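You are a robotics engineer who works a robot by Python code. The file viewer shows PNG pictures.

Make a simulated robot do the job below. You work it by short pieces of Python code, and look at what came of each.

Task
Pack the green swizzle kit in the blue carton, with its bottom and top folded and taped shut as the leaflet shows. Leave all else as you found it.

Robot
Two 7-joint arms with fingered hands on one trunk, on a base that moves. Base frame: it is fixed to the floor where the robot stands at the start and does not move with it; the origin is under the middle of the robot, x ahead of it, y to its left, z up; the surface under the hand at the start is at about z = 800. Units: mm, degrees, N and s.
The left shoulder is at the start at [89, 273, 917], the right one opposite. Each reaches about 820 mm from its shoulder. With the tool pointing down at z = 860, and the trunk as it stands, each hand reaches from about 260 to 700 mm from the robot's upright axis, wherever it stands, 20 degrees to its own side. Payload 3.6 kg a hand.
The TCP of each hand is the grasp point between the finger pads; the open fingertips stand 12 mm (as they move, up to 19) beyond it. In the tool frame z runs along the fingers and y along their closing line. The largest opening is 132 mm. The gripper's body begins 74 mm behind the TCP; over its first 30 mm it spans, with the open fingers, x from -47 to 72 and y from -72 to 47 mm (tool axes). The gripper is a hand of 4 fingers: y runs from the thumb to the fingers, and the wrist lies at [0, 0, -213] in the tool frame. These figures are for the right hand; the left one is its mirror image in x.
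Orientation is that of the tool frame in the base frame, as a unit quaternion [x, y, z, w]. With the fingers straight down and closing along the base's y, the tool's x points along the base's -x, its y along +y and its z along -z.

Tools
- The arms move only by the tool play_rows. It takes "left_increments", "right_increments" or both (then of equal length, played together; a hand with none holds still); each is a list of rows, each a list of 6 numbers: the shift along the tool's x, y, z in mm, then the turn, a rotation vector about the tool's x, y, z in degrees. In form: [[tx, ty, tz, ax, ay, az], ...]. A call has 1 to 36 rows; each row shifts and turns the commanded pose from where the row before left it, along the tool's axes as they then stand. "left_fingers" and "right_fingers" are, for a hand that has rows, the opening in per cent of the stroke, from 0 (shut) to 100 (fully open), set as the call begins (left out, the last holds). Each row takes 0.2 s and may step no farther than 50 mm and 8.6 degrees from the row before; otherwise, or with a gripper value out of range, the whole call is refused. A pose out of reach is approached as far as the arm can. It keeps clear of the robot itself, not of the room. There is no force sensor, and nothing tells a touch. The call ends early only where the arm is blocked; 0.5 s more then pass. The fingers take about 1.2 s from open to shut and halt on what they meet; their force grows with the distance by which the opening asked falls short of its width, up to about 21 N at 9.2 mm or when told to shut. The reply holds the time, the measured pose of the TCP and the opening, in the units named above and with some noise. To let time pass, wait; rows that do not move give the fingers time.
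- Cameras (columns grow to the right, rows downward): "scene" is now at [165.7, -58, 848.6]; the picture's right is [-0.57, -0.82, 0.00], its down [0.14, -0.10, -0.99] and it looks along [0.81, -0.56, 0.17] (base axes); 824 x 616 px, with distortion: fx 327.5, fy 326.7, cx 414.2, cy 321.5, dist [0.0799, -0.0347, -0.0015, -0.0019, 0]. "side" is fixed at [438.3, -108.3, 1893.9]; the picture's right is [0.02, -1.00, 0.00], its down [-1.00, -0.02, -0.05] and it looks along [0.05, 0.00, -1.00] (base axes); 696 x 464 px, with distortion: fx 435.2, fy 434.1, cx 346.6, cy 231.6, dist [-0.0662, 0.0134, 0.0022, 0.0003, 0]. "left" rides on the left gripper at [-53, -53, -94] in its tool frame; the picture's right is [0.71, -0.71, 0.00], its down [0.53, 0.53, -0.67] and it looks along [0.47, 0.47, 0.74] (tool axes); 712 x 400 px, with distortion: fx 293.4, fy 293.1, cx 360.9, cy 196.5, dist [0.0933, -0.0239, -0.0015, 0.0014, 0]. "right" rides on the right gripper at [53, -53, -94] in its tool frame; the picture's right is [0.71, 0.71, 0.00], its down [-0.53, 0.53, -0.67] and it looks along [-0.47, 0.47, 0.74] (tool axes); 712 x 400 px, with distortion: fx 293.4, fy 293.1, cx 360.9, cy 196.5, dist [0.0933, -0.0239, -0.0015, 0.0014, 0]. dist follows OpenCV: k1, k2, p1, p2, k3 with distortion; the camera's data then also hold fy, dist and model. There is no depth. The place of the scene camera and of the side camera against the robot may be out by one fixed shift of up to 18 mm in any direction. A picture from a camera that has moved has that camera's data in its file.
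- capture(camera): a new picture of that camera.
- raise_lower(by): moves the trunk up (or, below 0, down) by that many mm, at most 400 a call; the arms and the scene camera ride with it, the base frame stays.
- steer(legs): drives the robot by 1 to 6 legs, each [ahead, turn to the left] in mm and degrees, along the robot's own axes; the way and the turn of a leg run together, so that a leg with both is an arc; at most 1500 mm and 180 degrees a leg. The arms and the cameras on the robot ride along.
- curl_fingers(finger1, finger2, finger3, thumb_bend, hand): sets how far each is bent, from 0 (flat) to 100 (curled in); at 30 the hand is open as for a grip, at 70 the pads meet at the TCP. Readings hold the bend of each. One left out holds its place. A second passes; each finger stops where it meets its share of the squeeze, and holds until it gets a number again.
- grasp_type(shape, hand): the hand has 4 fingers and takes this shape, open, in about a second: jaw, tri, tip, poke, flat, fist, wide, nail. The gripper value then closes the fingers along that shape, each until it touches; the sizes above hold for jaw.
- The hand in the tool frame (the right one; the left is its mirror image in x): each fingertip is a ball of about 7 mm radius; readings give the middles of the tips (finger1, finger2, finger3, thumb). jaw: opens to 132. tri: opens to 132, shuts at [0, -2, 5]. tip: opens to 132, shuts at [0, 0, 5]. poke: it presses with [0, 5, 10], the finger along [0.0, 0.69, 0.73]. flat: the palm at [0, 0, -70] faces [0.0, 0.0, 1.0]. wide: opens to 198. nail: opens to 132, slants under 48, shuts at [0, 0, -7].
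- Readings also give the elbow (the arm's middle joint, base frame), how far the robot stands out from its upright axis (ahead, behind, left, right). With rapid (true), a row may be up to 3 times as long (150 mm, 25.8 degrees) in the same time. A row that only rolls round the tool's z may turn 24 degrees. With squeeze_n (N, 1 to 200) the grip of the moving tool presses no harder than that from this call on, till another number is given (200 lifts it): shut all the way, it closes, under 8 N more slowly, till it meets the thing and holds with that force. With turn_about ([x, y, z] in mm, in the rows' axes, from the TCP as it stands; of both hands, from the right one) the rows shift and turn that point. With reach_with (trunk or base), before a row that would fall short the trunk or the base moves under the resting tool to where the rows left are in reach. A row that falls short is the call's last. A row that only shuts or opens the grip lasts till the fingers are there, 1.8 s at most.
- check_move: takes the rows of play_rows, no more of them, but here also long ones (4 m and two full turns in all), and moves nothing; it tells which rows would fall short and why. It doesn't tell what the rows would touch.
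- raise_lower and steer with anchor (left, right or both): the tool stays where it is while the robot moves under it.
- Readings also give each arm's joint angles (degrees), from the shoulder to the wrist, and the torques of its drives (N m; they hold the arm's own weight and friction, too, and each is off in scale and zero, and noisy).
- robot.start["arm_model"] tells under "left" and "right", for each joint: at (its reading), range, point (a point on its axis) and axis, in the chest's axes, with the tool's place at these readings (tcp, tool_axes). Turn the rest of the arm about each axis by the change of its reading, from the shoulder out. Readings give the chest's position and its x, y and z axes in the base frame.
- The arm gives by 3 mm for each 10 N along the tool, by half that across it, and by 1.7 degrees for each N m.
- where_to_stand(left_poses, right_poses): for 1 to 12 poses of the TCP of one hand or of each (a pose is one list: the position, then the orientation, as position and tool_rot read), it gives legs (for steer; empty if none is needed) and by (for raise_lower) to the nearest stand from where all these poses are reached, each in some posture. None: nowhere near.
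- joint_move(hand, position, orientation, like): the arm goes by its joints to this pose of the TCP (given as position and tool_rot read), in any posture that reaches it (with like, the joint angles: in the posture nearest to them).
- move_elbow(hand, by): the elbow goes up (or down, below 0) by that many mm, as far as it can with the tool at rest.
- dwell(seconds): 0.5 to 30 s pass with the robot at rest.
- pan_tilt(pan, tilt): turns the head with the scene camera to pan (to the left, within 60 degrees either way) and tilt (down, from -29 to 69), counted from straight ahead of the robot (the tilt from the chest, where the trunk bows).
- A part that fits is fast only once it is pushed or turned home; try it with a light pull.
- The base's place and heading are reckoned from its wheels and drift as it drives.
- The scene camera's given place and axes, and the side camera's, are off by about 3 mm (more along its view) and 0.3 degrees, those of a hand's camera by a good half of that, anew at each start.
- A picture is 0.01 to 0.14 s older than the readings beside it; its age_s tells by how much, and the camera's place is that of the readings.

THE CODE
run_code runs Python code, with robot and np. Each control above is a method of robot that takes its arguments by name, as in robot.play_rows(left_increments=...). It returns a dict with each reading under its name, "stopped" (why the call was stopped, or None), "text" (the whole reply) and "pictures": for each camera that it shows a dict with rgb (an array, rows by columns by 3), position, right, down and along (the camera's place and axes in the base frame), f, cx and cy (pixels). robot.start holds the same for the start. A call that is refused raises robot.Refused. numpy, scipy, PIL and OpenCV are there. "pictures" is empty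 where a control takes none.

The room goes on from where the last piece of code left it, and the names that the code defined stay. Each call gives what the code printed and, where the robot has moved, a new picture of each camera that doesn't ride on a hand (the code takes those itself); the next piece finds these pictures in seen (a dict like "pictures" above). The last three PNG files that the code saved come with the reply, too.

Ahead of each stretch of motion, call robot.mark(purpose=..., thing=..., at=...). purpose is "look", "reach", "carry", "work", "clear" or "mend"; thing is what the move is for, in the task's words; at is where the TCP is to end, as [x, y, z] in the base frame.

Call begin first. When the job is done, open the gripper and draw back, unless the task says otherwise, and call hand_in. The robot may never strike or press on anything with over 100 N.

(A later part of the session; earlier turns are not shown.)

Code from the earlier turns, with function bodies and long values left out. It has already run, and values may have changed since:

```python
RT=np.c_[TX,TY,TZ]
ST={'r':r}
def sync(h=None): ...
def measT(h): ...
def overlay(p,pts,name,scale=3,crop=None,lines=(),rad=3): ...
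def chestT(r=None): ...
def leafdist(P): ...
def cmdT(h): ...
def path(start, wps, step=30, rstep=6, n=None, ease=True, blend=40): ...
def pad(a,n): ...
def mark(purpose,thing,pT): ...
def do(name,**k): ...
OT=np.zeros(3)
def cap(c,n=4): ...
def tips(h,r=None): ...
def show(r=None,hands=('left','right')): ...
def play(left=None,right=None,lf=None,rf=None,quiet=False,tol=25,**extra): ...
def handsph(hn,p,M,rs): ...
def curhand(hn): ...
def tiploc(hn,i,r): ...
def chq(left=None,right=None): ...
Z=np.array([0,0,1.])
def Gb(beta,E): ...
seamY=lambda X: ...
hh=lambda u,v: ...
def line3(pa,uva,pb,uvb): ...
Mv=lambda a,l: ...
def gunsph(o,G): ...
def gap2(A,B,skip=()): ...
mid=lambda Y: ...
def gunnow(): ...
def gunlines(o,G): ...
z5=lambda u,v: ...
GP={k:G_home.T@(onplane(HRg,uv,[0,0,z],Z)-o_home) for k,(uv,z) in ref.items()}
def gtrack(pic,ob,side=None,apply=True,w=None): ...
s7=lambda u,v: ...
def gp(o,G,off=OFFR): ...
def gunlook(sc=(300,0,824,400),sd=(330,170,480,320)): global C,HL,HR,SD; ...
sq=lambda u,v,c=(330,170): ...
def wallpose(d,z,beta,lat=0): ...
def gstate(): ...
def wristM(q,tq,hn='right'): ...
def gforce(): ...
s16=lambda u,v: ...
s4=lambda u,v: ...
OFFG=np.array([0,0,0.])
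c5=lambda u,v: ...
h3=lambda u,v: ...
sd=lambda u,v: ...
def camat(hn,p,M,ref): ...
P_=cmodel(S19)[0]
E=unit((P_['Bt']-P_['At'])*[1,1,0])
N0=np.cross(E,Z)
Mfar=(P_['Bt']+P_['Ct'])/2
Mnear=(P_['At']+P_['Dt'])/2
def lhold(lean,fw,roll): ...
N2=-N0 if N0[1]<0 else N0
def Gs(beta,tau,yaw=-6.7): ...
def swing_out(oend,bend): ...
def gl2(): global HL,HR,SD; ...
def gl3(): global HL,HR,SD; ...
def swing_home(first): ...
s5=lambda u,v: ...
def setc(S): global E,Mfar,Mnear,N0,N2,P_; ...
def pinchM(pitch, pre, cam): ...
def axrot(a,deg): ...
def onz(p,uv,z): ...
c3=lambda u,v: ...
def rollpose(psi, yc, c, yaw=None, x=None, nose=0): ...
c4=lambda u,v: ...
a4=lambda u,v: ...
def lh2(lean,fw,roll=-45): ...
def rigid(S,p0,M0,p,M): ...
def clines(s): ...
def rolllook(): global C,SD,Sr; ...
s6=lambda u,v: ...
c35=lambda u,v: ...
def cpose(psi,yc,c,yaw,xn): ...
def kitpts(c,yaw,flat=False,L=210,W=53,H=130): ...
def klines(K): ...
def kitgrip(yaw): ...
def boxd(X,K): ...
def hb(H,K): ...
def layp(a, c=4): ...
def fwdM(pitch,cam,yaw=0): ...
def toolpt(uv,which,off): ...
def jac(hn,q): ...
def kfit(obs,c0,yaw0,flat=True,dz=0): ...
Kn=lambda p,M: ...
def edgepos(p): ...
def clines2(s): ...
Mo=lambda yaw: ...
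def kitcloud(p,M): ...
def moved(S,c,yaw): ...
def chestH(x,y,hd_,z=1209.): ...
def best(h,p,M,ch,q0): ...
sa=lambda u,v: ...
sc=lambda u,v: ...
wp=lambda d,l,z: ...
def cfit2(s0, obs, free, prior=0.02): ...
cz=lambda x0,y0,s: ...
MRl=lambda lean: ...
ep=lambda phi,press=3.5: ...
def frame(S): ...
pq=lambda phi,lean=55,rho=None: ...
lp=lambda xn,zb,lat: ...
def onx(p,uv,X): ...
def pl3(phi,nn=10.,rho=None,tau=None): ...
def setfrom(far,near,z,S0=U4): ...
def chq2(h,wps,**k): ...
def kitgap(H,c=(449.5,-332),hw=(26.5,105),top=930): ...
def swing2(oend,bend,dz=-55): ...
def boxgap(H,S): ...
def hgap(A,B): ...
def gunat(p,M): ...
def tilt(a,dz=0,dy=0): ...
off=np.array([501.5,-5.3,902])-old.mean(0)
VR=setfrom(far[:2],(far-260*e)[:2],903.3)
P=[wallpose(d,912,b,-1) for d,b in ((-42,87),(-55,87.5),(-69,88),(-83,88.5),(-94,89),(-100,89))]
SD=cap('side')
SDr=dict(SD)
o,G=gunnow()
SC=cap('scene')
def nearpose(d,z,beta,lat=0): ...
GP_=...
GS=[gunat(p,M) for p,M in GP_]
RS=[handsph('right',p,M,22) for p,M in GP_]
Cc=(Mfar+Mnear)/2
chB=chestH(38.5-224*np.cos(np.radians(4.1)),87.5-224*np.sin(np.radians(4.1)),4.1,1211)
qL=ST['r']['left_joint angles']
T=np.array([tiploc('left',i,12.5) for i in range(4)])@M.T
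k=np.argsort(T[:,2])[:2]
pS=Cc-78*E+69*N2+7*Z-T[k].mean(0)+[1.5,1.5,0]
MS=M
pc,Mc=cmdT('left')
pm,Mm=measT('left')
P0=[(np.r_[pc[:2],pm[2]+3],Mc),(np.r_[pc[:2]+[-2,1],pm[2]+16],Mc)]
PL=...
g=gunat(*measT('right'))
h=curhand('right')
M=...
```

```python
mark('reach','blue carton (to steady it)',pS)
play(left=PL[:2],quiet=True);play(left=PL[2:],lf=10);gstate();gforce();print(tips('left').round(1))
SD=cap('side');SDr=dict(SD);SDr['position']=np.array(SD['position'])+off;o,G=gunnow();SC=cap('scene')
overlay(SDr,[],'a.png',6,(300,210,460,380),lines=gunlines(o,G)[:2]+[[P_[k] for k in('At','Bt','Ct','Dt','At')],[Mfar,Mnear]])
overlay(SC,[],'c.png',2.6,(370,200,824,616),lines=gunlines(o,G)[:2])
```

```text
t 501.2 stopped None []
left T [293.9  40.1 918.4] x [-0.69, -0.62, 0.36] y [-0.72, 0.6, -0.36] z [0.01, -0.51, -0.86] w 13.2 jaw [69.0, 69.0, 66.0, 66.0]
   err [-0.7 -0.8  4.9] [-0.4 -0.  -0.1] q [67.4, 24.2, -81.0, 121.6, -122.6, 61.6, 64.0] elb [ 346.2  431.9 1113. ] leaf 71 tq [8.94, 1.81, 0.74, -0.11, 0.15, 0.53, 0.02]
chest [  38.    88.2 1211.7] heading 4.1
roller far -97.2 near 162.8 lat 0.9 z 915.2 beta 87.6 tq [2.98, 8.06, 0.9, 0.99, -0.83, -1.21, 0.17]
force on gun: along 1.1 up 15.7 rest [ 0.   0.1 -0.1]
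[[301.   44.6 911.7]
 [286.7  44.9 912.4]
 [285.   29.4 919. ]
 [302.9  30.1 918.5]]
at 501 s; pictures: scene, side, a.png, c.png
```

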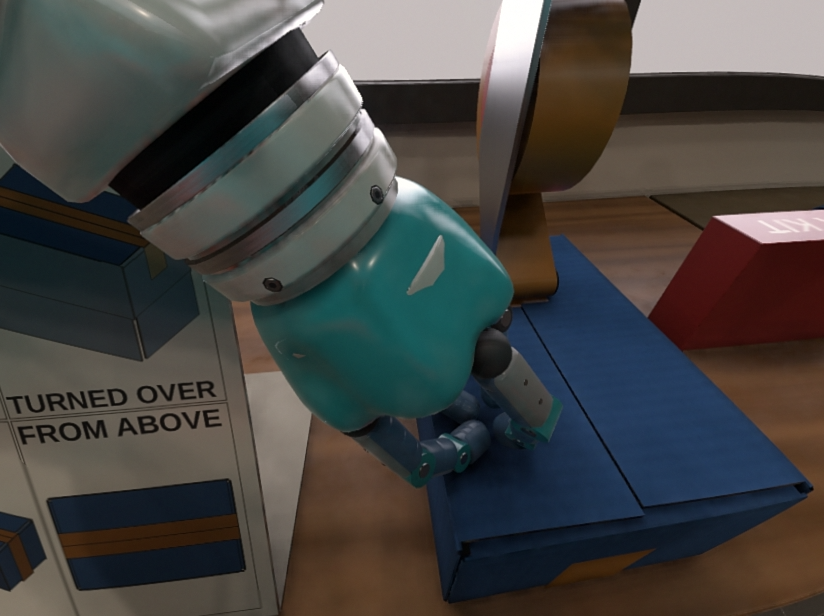

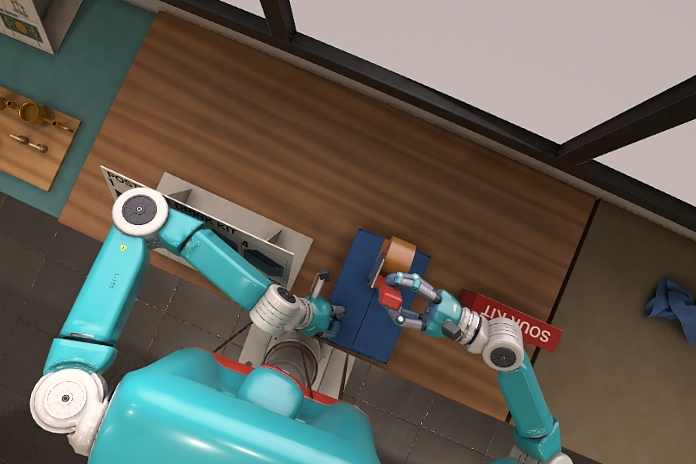

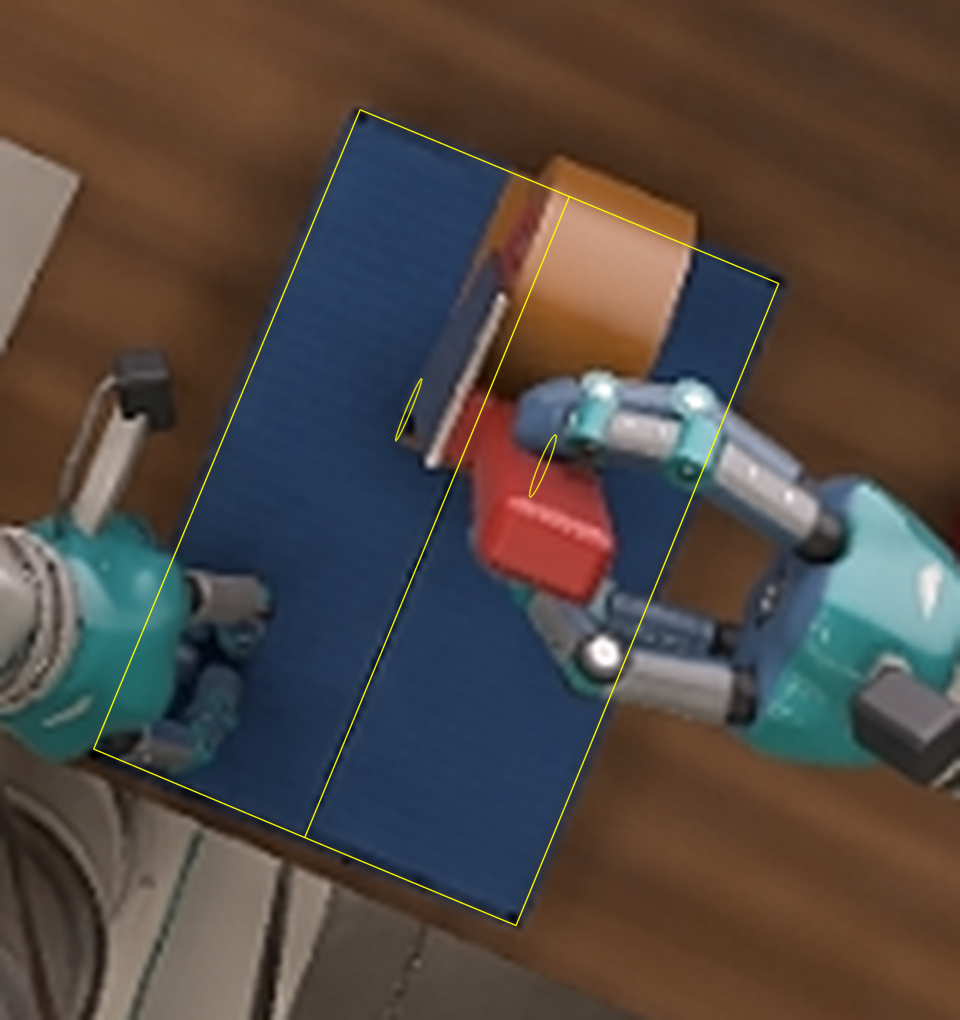

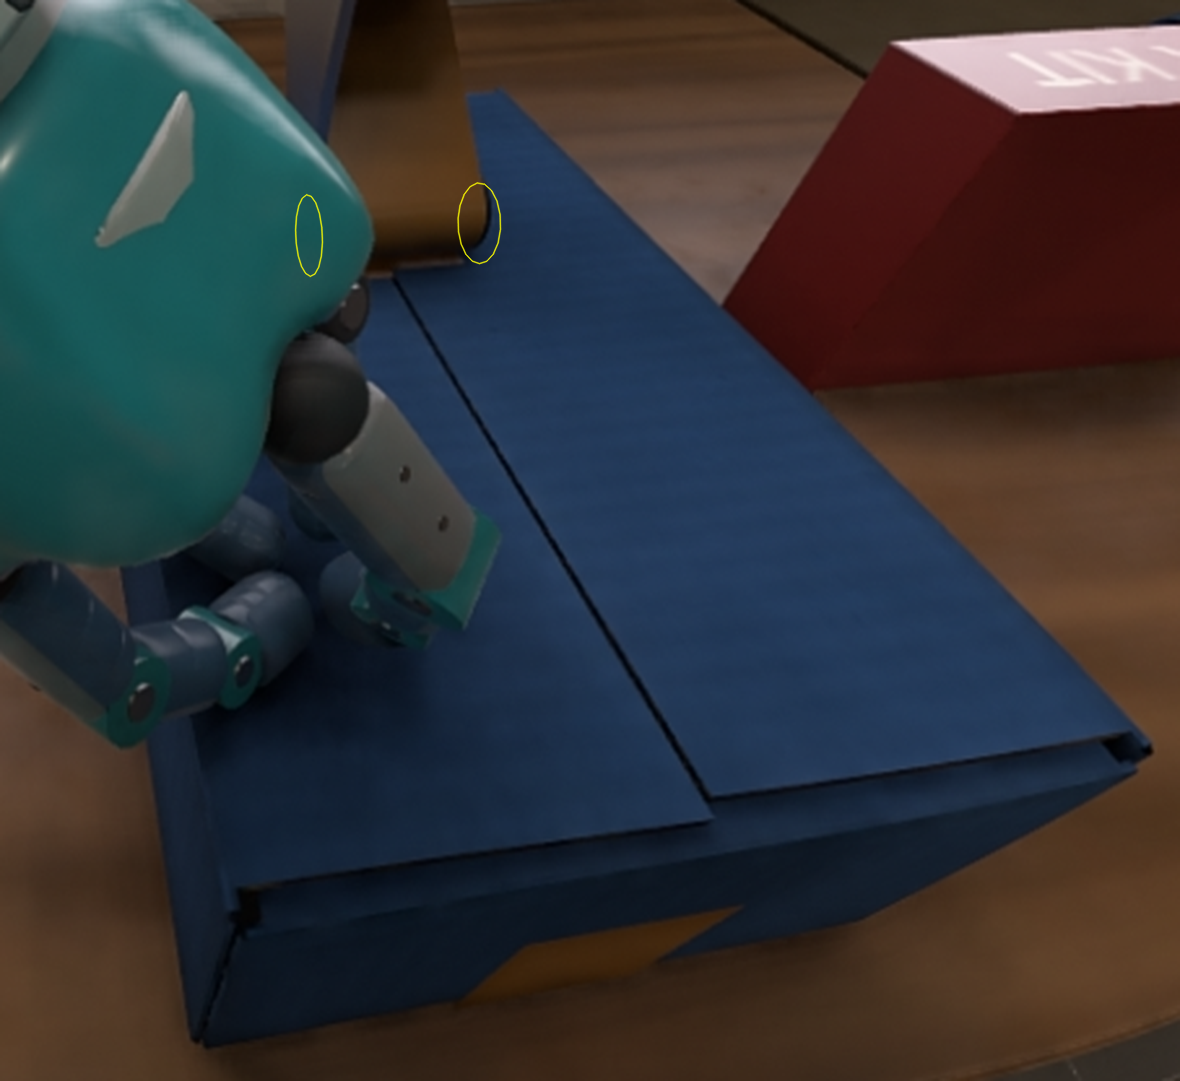

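```python
preR=measT('right');preL=measT('left');cR_=cmdT('right');cL_=cmdT('left');SD0=SD
mark('work','tape along the top seam',preR[0])
r=do('steer',legs=[[-240,0]],anchor='both');sync();show();gstate();gforce()
print((measT('right')[0]-preR[0]).round(1),(measT('left')[0]-preL[0]).round(1))
SD=cap('side');SDr=dict(SD);SDr['position']=np.array(SD['position'])+off;o,G=gunnow();SC=cap('scene');HL=cap('left')
overlay(SDr,np.r_[tips('left'),tips('right')],'a.png',6,(300,210,460,380),lines=gunlines(o,G)[:2]+[[P_[k] for k in('At','Bt','Ct','Dt','At')],[Mfar,Mnear]])
overlay(SC,[],'c.png',4,(400,40,700,330),lines=gunlines(o,G)[:2]+clines2(VR)[:6])
overlay(HL,tips('left'),'b.png',2,lines=clines2(VR)[:1]+[[Mfar,Mnear]])
```

```text
t 507.2 stopped None []
left T [294.2  37.4 922.2] x [-0.7, -0.62, 0.35] y [-0.72, 0.6, -0.36] z [0.01, -0.51, -0.86] w 12.9 jaw [65.0, 65.0, 66.0, 66.0]
   err [0. 0. 0.] [0. 0. 0.] q [74.4, 18.8, -72.2, 68.6, -86.9, 58.1, 9.5] elb [ 120.8  375.1 1143.4] leaf 96 tq [7.66, 2.46, -1.2, -0.22, -0.4, 1.22, 0.02]
right T [ 407.4  -25.6 1132.4] x [0.61, 0.03, 0.79] y [0.79, -0.05, -0.61] z [0.02, 1.0, -0.05] w 30.2 jaw [62.0, 62.0, 63.0, 61.0]
   err [0. 0. 0.] [0. 0. 0.] q [56.8, 35.2, -26.4, 57.0, 132.7, -70.8, 50.9] elb [ 128.1 -315.1 1105.1] leaf 271 tq [10.76, 5.59, 1.31, 2.04, -0.85, -0.32, 0.0]
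chest [-201.1   70.5 1210. ] heading 4.1
roller far -98.4 near 161.6 lat 2.1 z 917.1 beta 88.1 tq [10.76, 5.59, 1.31, 2.04, -0.85, -0.32, 0.0]
force on gun: along 0.4 up 11.7 rest [ 0.   0.1 -0.1]
[ 0.4 -1.   1.9] [ 0.3 -2.8  3.8]
at 507 s; pictures: scene, side, a.png, c.png, b.png
```

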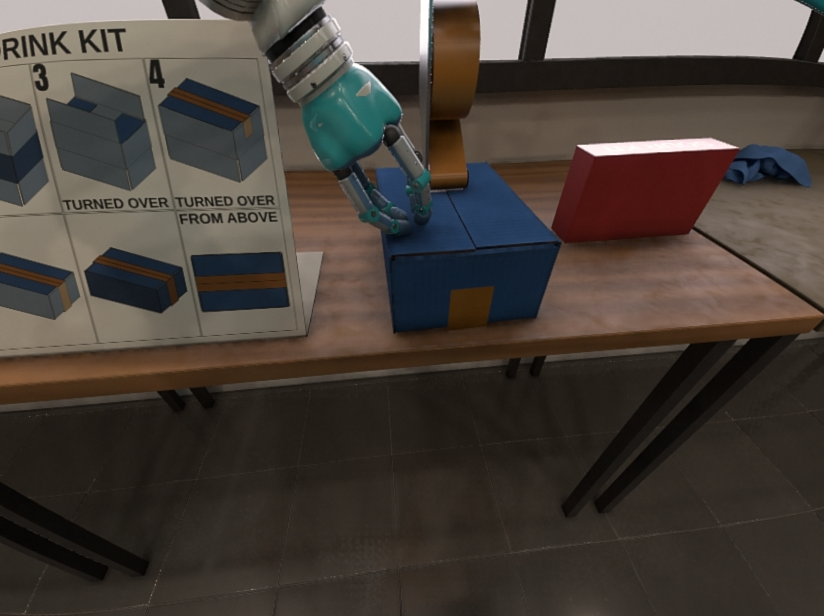

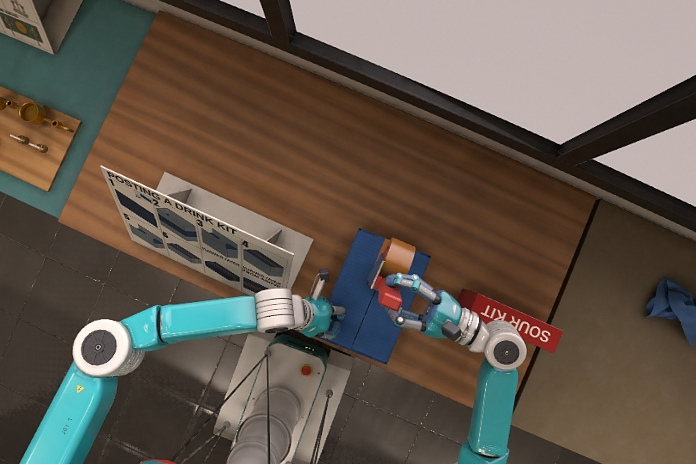

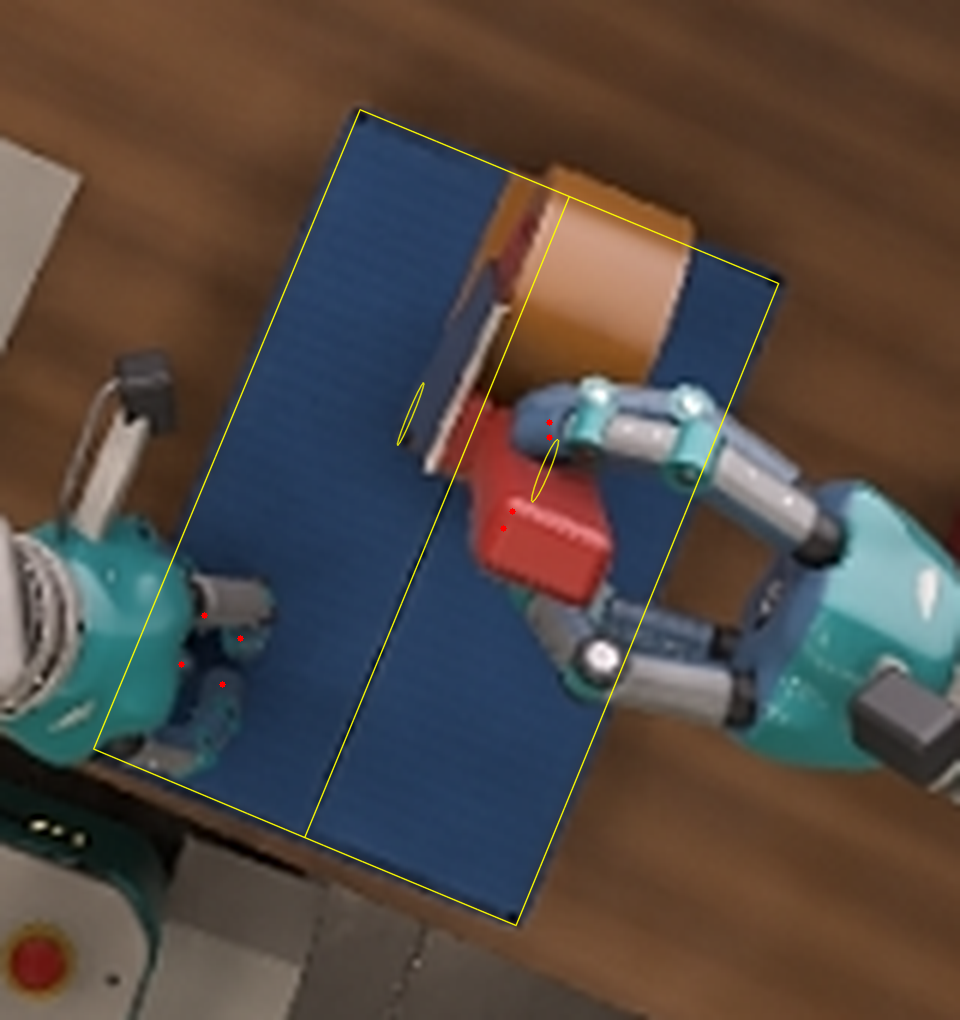

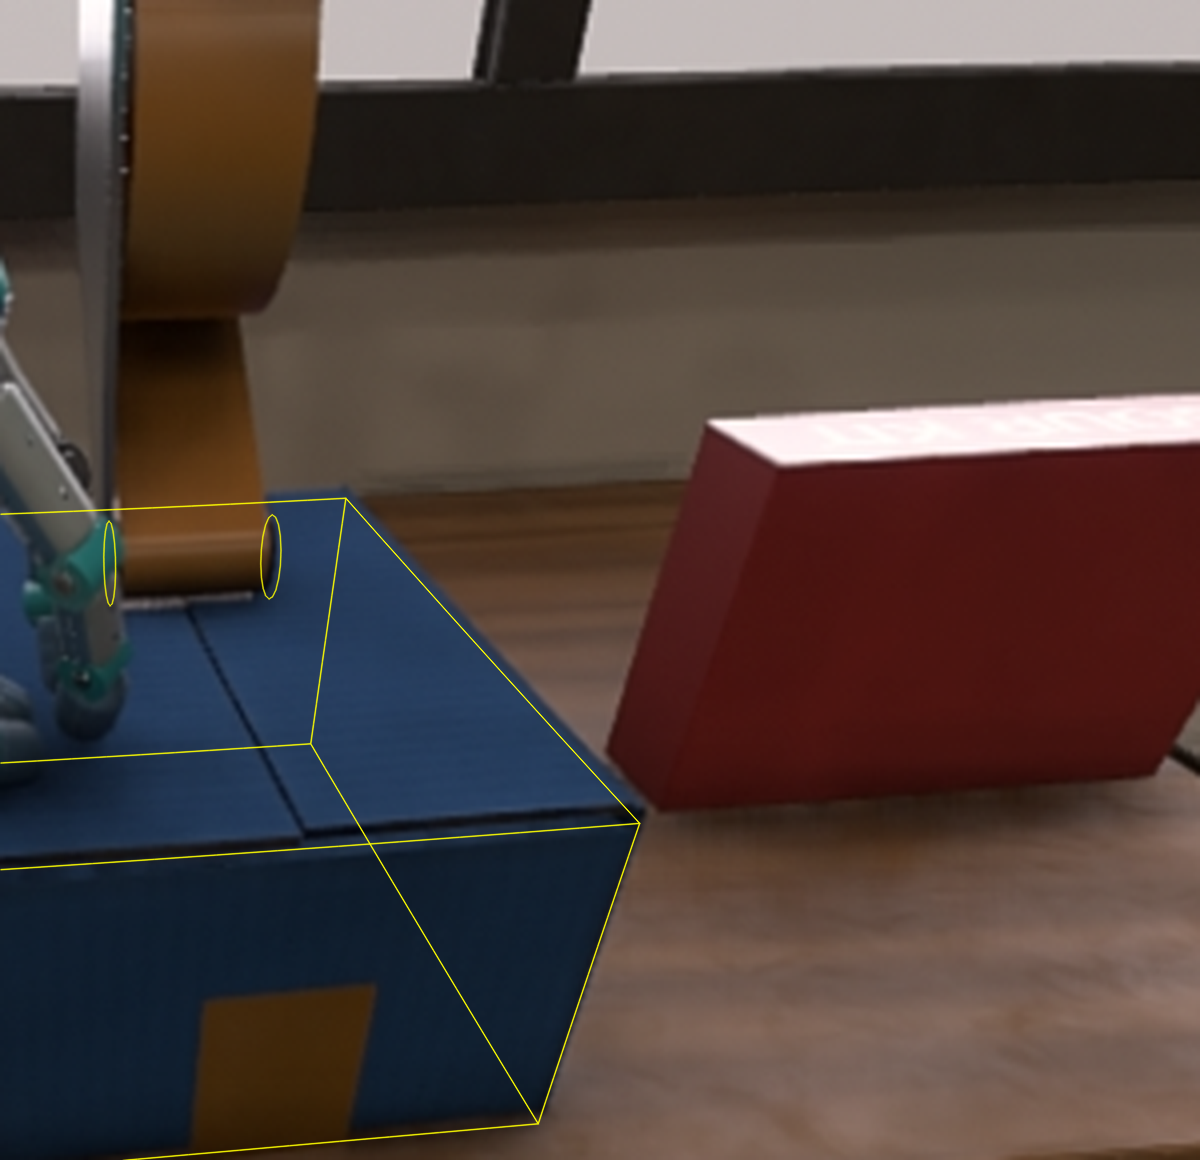

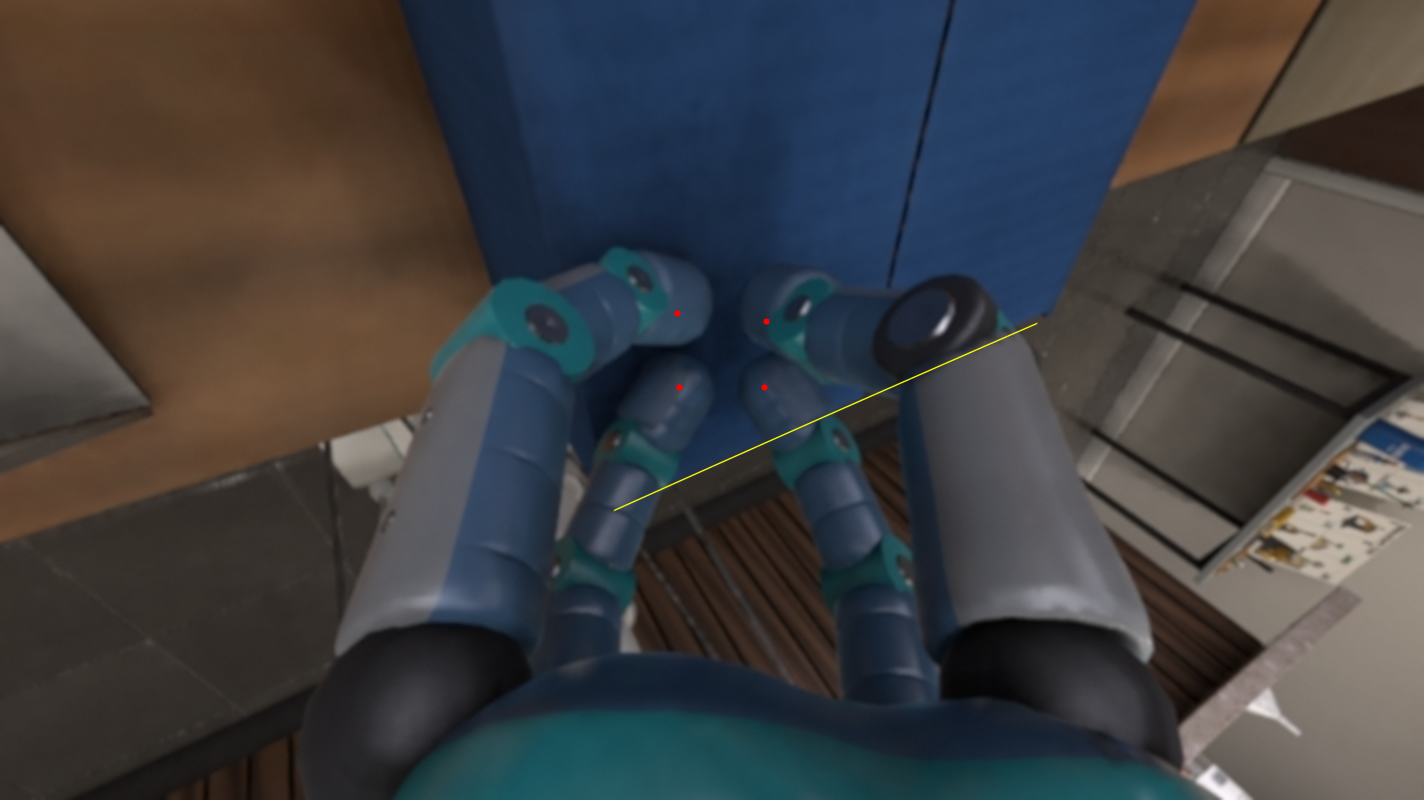

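```python
OT=OT+RT@np.array([2.6,0,0]);gstate()
pl,Ml=cmdT('left')
ds=[-104,-114,-130,-149,-168,-187,-206,-224,-239,-250,-256]
PR=[wallpose(-101,912.5,88,0)]+[wallpose(d,np.interp(d,[-256,-180,-100],[909.3,911.3,912.3]),np.interp(d,[-240,-100],[62,88]),0) for d in ds]
PL=pad([(np.r_[pl[:2],917],Ml),(np.r_[pl[:2],913.5],Ml)],len(PR))
assert chq(left=PL,right=PR).startswith('every')
mark('work','tape along the top seam',PR[-1][0]);play(left=PL,right=PR);gstate();gforce()
SD=cap('side');SDr=dict(SD);SDr['position']=np.array(SD['position'])+off;o,G=gunnow();SC=cap('scene');HL=cap('left');HR=cap('right')
overlay(SDr,[],'a.png',6,(300,210,460,380),lines=gunlines(o,G)[:2]+[[P_[k] for k in('At','Bt','Ct','Dt','At')]])
overlay(SC,[],'c.png',5,(370,130,590,350),lines=gunlines(o,G)[:2])
overlay(HL,[],'b.png',2,lines=gunlines(o,G)[:2])
```

```text
roller far -101.0 near 159.0 lat 2.0 z 917.1 beta 88.1 tq [10.76, 5.59, 1.31, 2.04, -0.85, -0.32, 0.0]
t 510.1 stopped None []
left T [294.4  36.1 920.2] x [-0.7, -0.62, 0.35] y [-0.72, 0.59, -0.37] z [0.02, -0.51, -0.86] w 12.0 jaw [67.0, 67.0, 66.0, 66.0]
   err [ 2.7 -1.2  6.7] [-0.3 -0.3  0.2] q [74.3, 18.8, -72.2, 68.3, -87.0, 57.7, 9.2] elb [ 117.4  372.3 1139.9] leaf 96 tq [8.67, 1.52, 0.35, 0.03, -0.4, 0.4, 0.0]
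right T [ 156.3  -26.7 1105. ] x [0.17, 0.03, 0.98] y [0.98, -0.04, -0.17] z [0.04, 1.0, -0.04] w 30.9 jaw [62.0, 62.0, 63.0, 61.0]
   err [1.4 0.9 0.9] [ 0.1 -1.4  0.1] q [15.7, 50.1, -17.0, 126.5, 120.3, -44.4, 45.0] elb [ -45.4 -434.5 1023.8] leaf 351 tq [4.38, 6.49, 2.97, 2.18, 0.39, -0.26, 0.58]
chest [-203.5   70.9 1209.6] heading 4.1
roller far -249.7 near 10.3 lat -1.1 z 912.6 beta 60.6 tq [4.38, 6.49, 2.97, 2.18, 0.39, -0.26, 0.58]
force on gun: along 0.4 up 7.6 rest [ 0.1  0.1 -0.1]
at 510 s; pictures: scene, side, a.png, c.png, b.png
```

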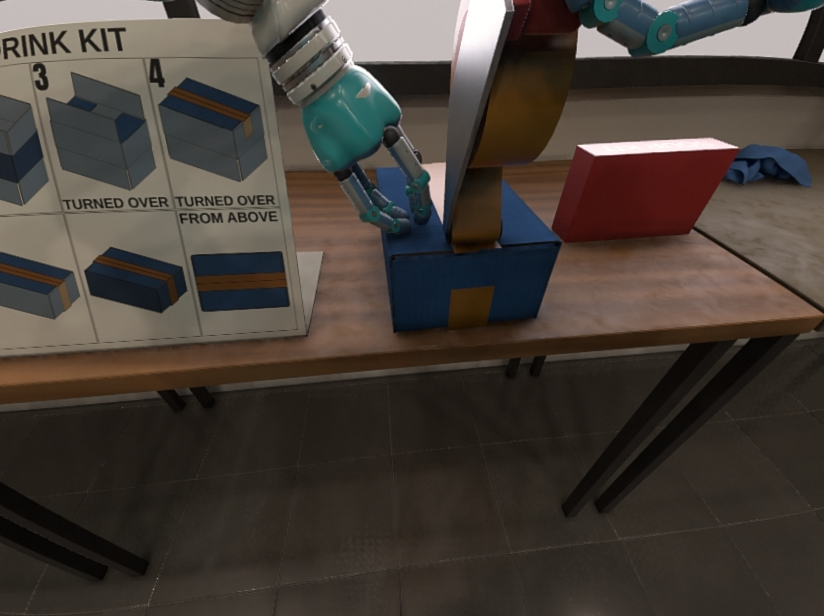

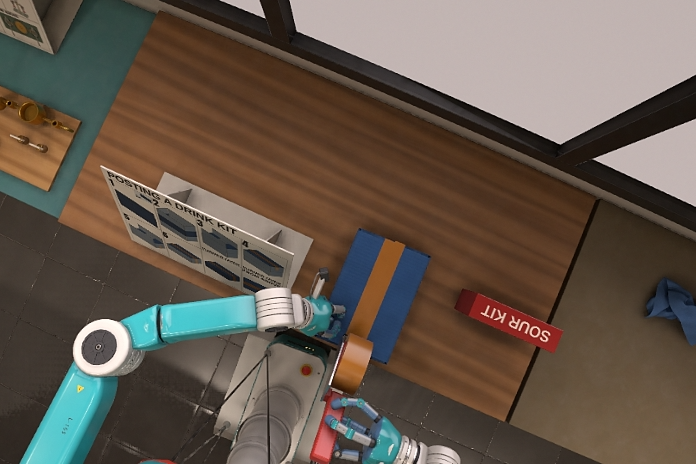

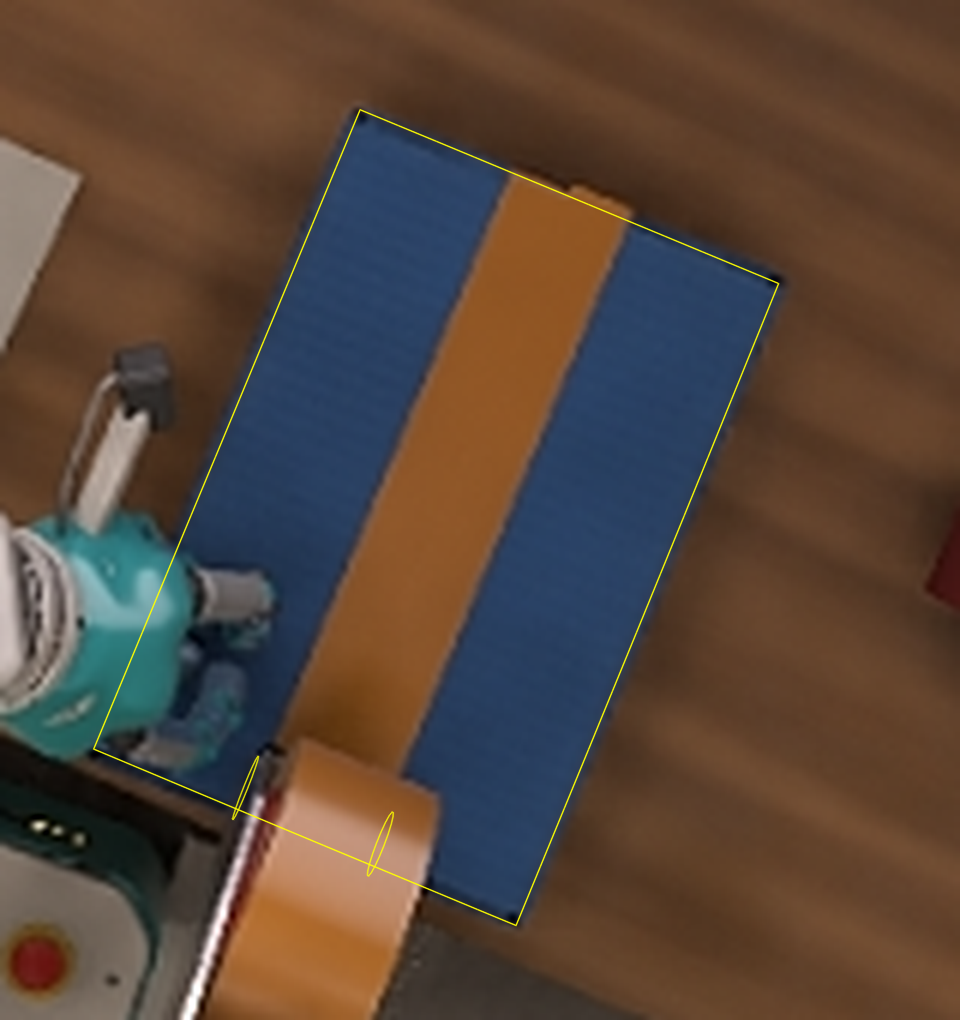

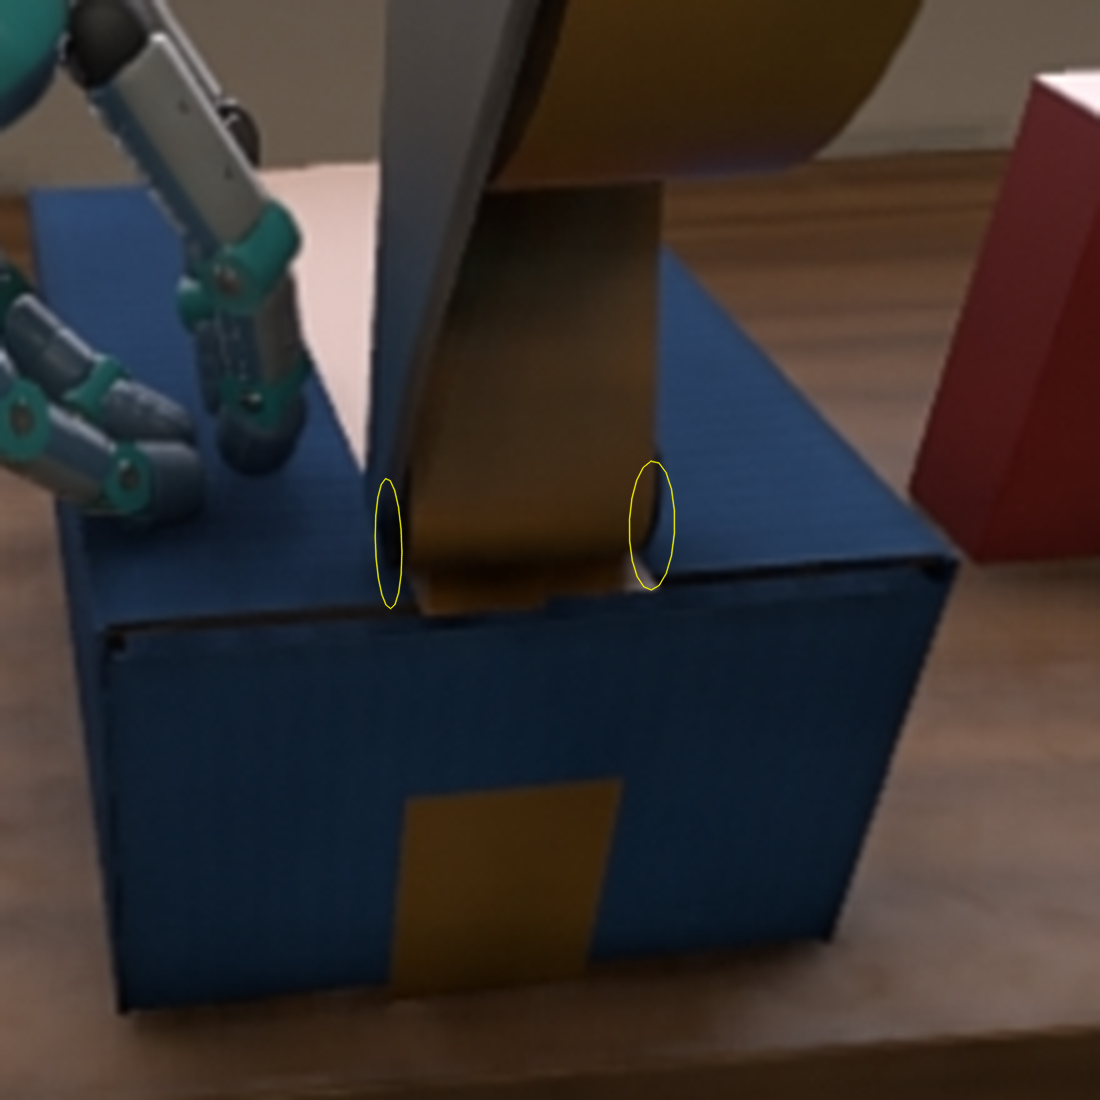

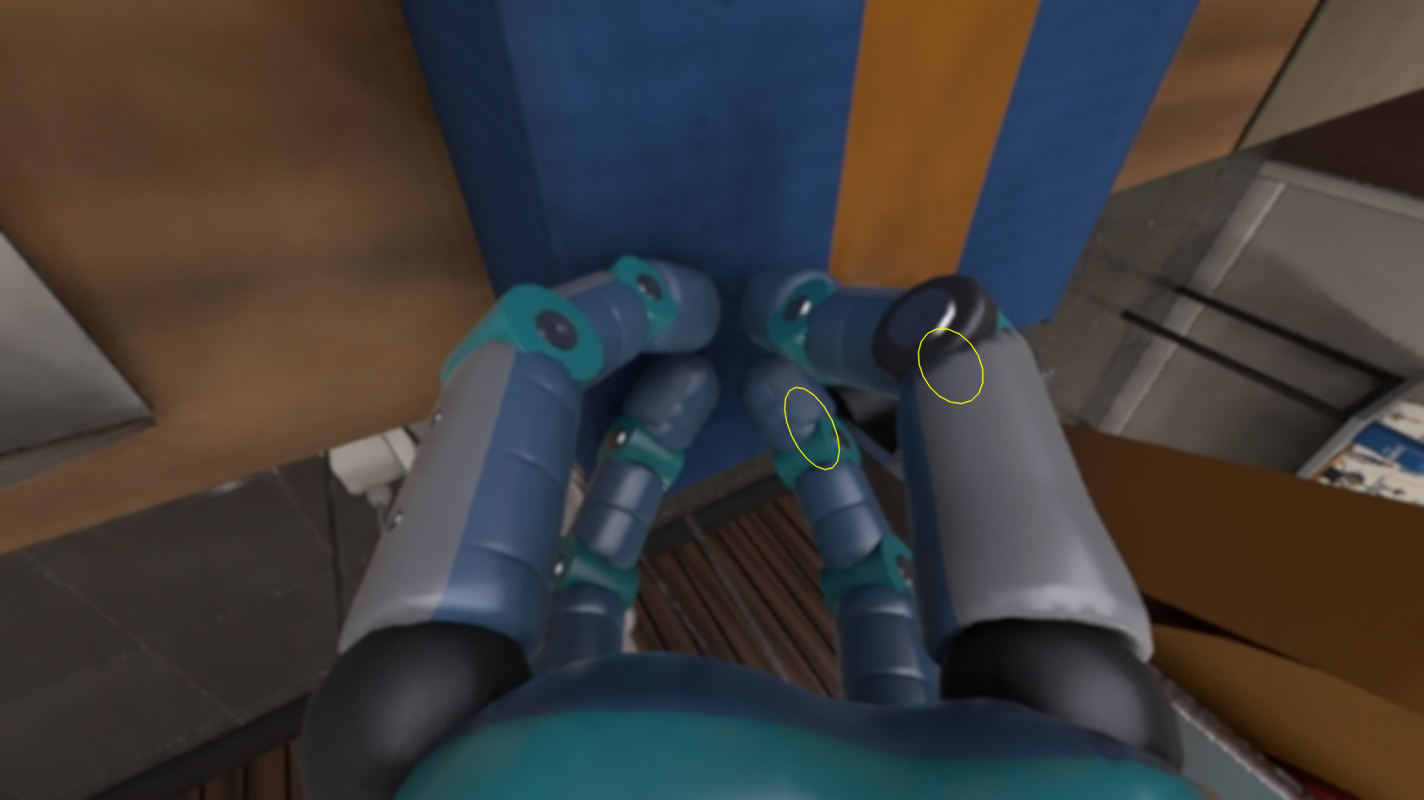

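```python
PR=[nearpose(*a,0) for a in ((-2,909.5,61),(-7,911.5,60),(-12,916,57),(-17,919,53),(-22,917,48),(-24,910,44),(-22,902,43))]
assert chq(right=PR).startswith('every')
mark('work','tape over the near top edge',PR[-1][0]);play(right=PR);gstate();gforce()
SD=cap('side');SDr=dict(SD);SDr['position']=np.array(SD['position'])+off;o,G=gunnow();SC=cap('scene');HR=cap('right')
overlay(SDr,[],'a.png',10,(300,300,410,410),lines=gunlines(o,G)[:4]+[[P_[k] for k in('At','Bt','Ct','Dt','At')]])
overlay(SC,[],'c.png',5,(370,130,590,350),lines=gunlines(o,G)[:4])
overlay(HR,[o+G@v for v in GP.values()],'b.png',5,(290,150,490,350))
```

```text
t 512.8 stopped None []
right T [  71.1  -27.9 1055.3] x [-0.13, 0.03, 0.99] y [0.99, -0.04, 0.13] z [0.05, 1.0, -0.02] w 31.0 jaw [62.0, 62.0, 62.0, 61.0]
   err [ 0.5  1.5 -1. ] [-0.1  0.1 -0. ] q [-4.0, 46.2, -15.6, 137.4, 113.1, -44.7, 21.3] elb [-144.9 -430.3  986.9] leaf 388 tq [4.37, 4.51, 4.28, 5.17, 0.74, 0.81, -0.39]
chest [-203.3   70.7 1209.6] heading 4.1
roller far -281.6 near -21.6 lat -1.1 z 900.7 beta 43.1 tq [4.37, 4.51, 4.28, 5.17, 0.74, 0.81, -0.39]
force on gun: along -0.2 up -0.7 rest [ 0.1  0.1 -0.1]
at 513 s; pictures: scene, side, a.png, c.png, b.png
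```

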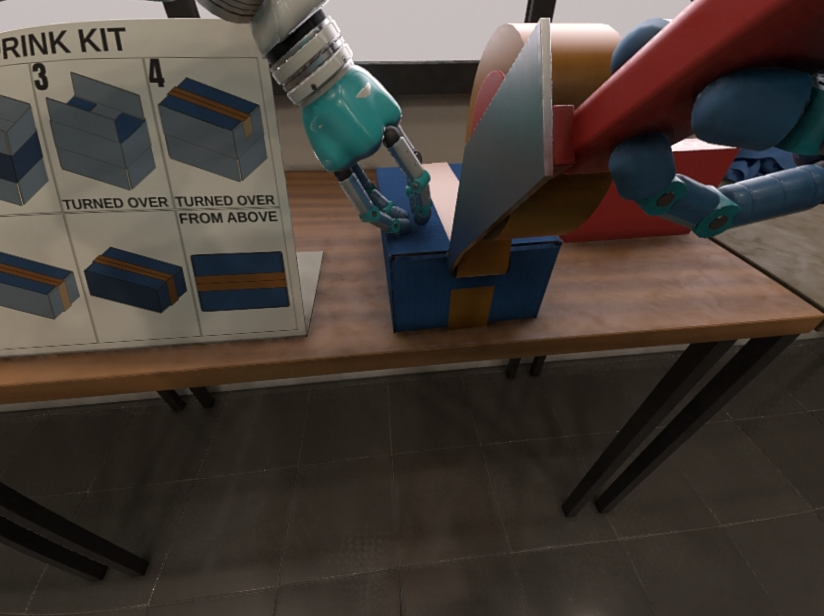

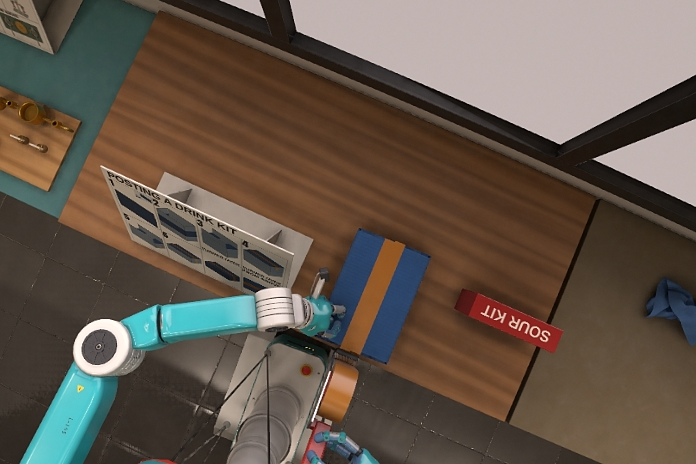

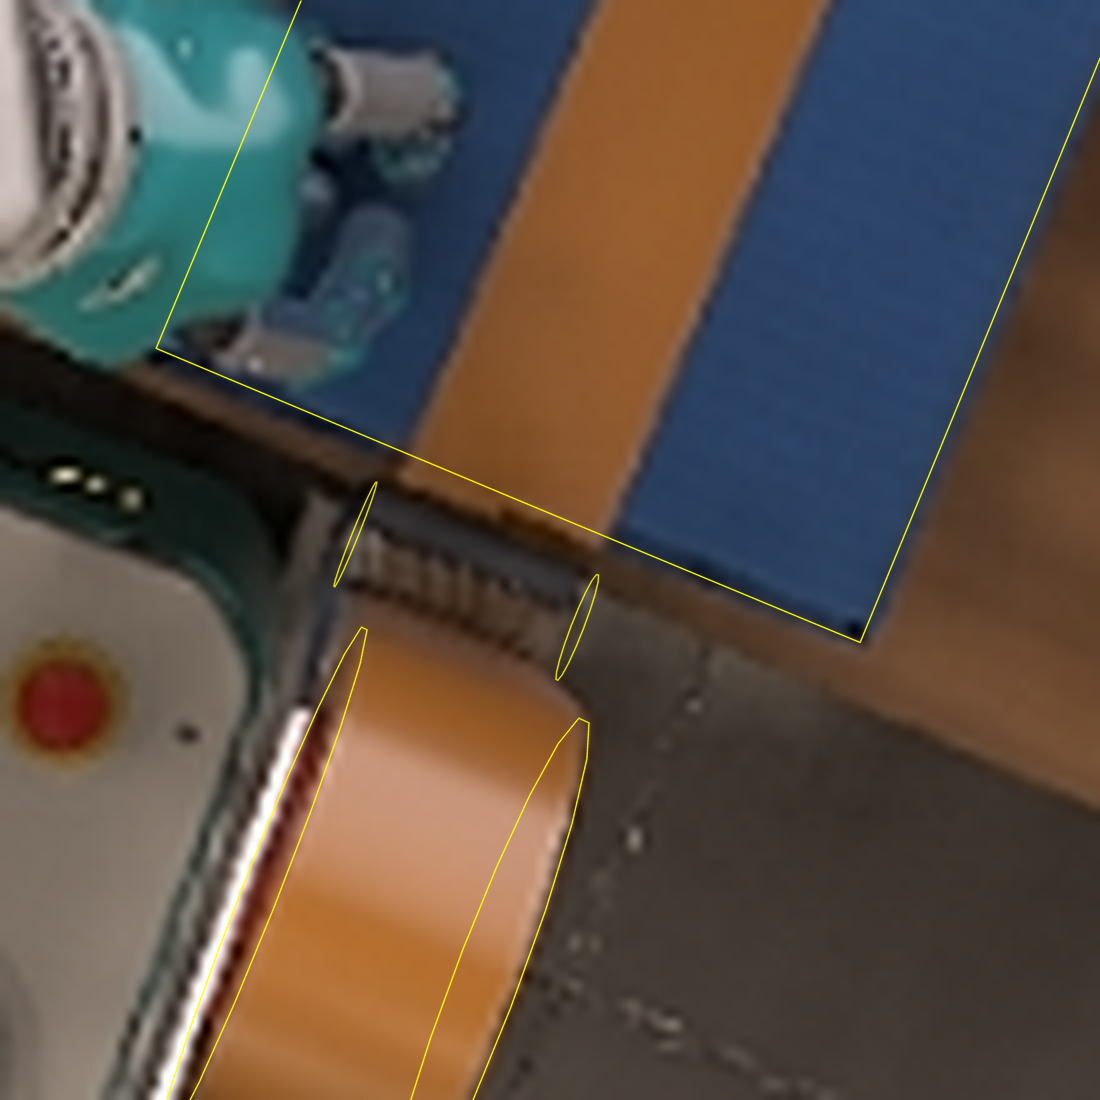

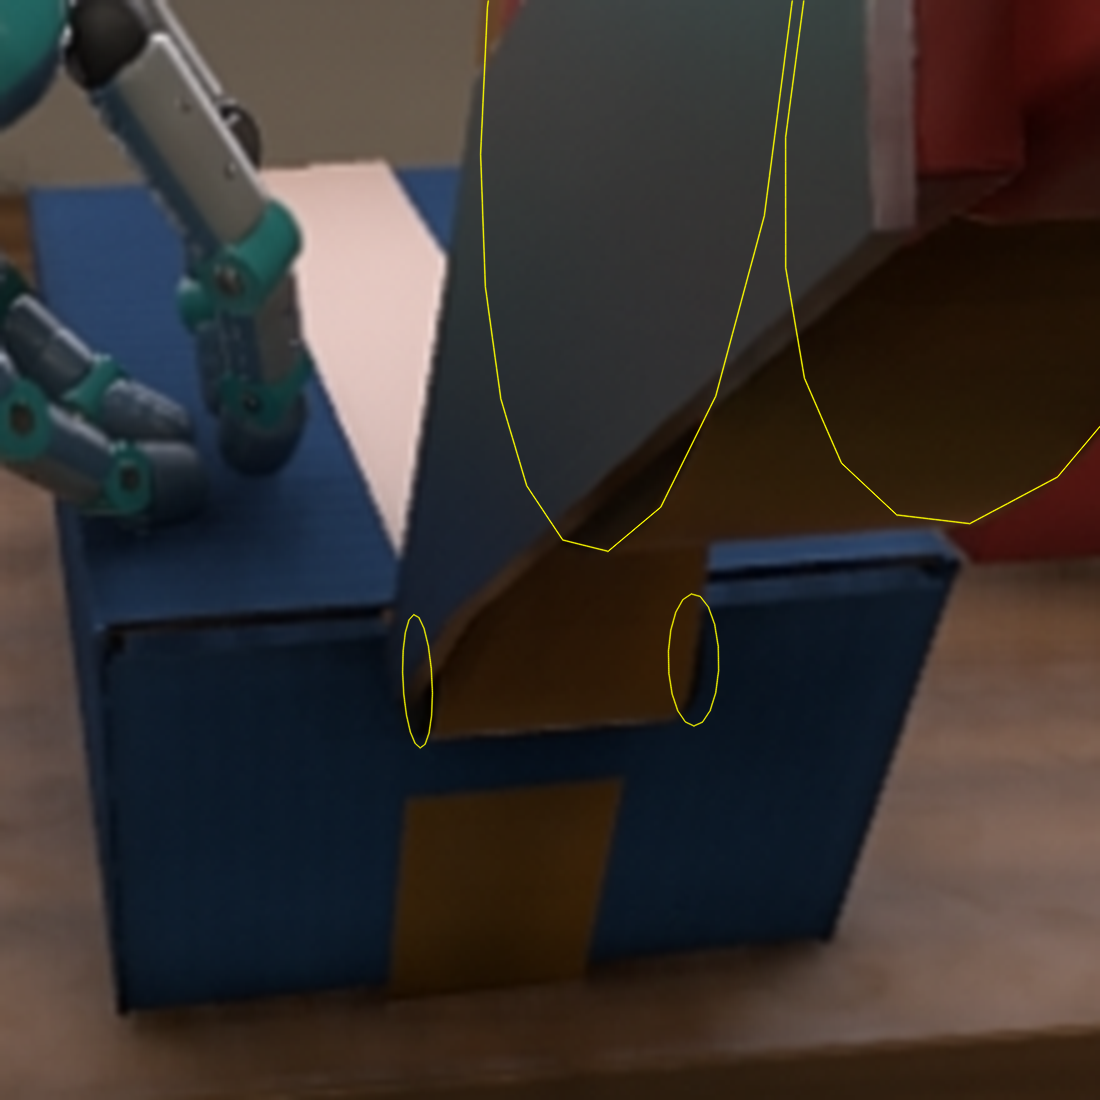

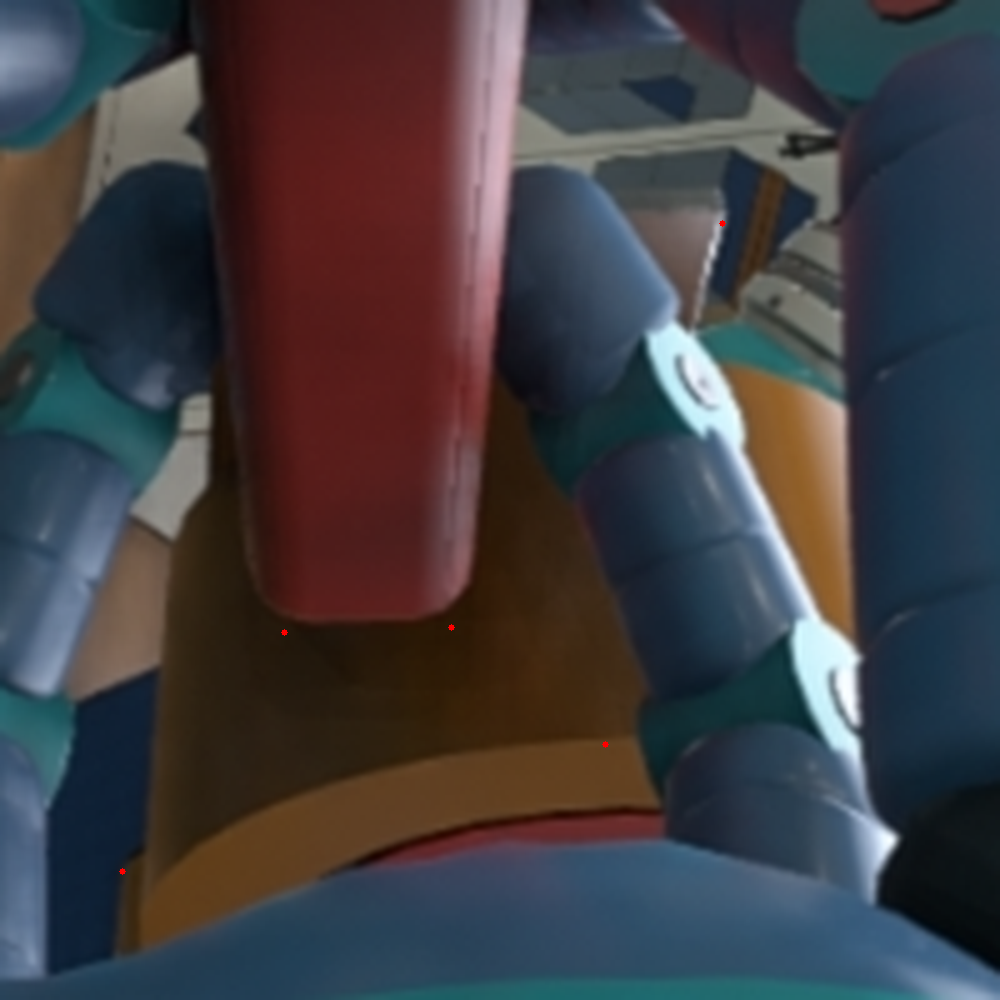

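```python
PR=[nearpose(*a,0) for a in ((-16,899.5,43),(-10,902,43),(-5,905,43),(-1.5,907,43))]
assert chq(right=PR).startswith('every')
mark('work','tape on the near end wall',PR[-1][0]);play(right=PR);gstate();gforce()
o,G=gunnow();SC=cap('scene');HR=cap('right')
overlay(SC,[],'c.png',5,(370,130,590,350),lines=gunlines(o,G)[:2])
overlay(HR,[o+G@v for v in GP.values()],'b.png',5,(290,150,490,350))
```

```text
t 514.0 stopped None []
right T [  86.3  -27.3 1062. ] x [-0.11, 0.02, 0.99] y [0.99, -0.03, 0.11] z [0.04, 1.0, -0.02] w 30.9 jaw [62.0, 63.0, 62.0, 61.0]
   err [-4.7  1.7  0.7] [-0.1  1.4  0.5] q [-0.1, 46.1, -15.7, 134.8, 114.5, -45.5, 23.7] elb [-128.  -425.7  985.5] leaf 379 tq [6.03, 6.47, 6.15, 1.23, -1.0, 2.05, -0.98]
chest [-204.5   70.2 1208.6] heading 4.1
roller far -270.0 near -10.0 lat -2.9 z 904.0 beta 44.4 tq [6.03, 6.47, 6.15, 1.23, -1.0, 2.05, -0.98]
force on gun: along -9.2 up 4.4 rest [ 0.  0. -0.]
at 514 s; pictures: scene, side, c.png, b.png
```

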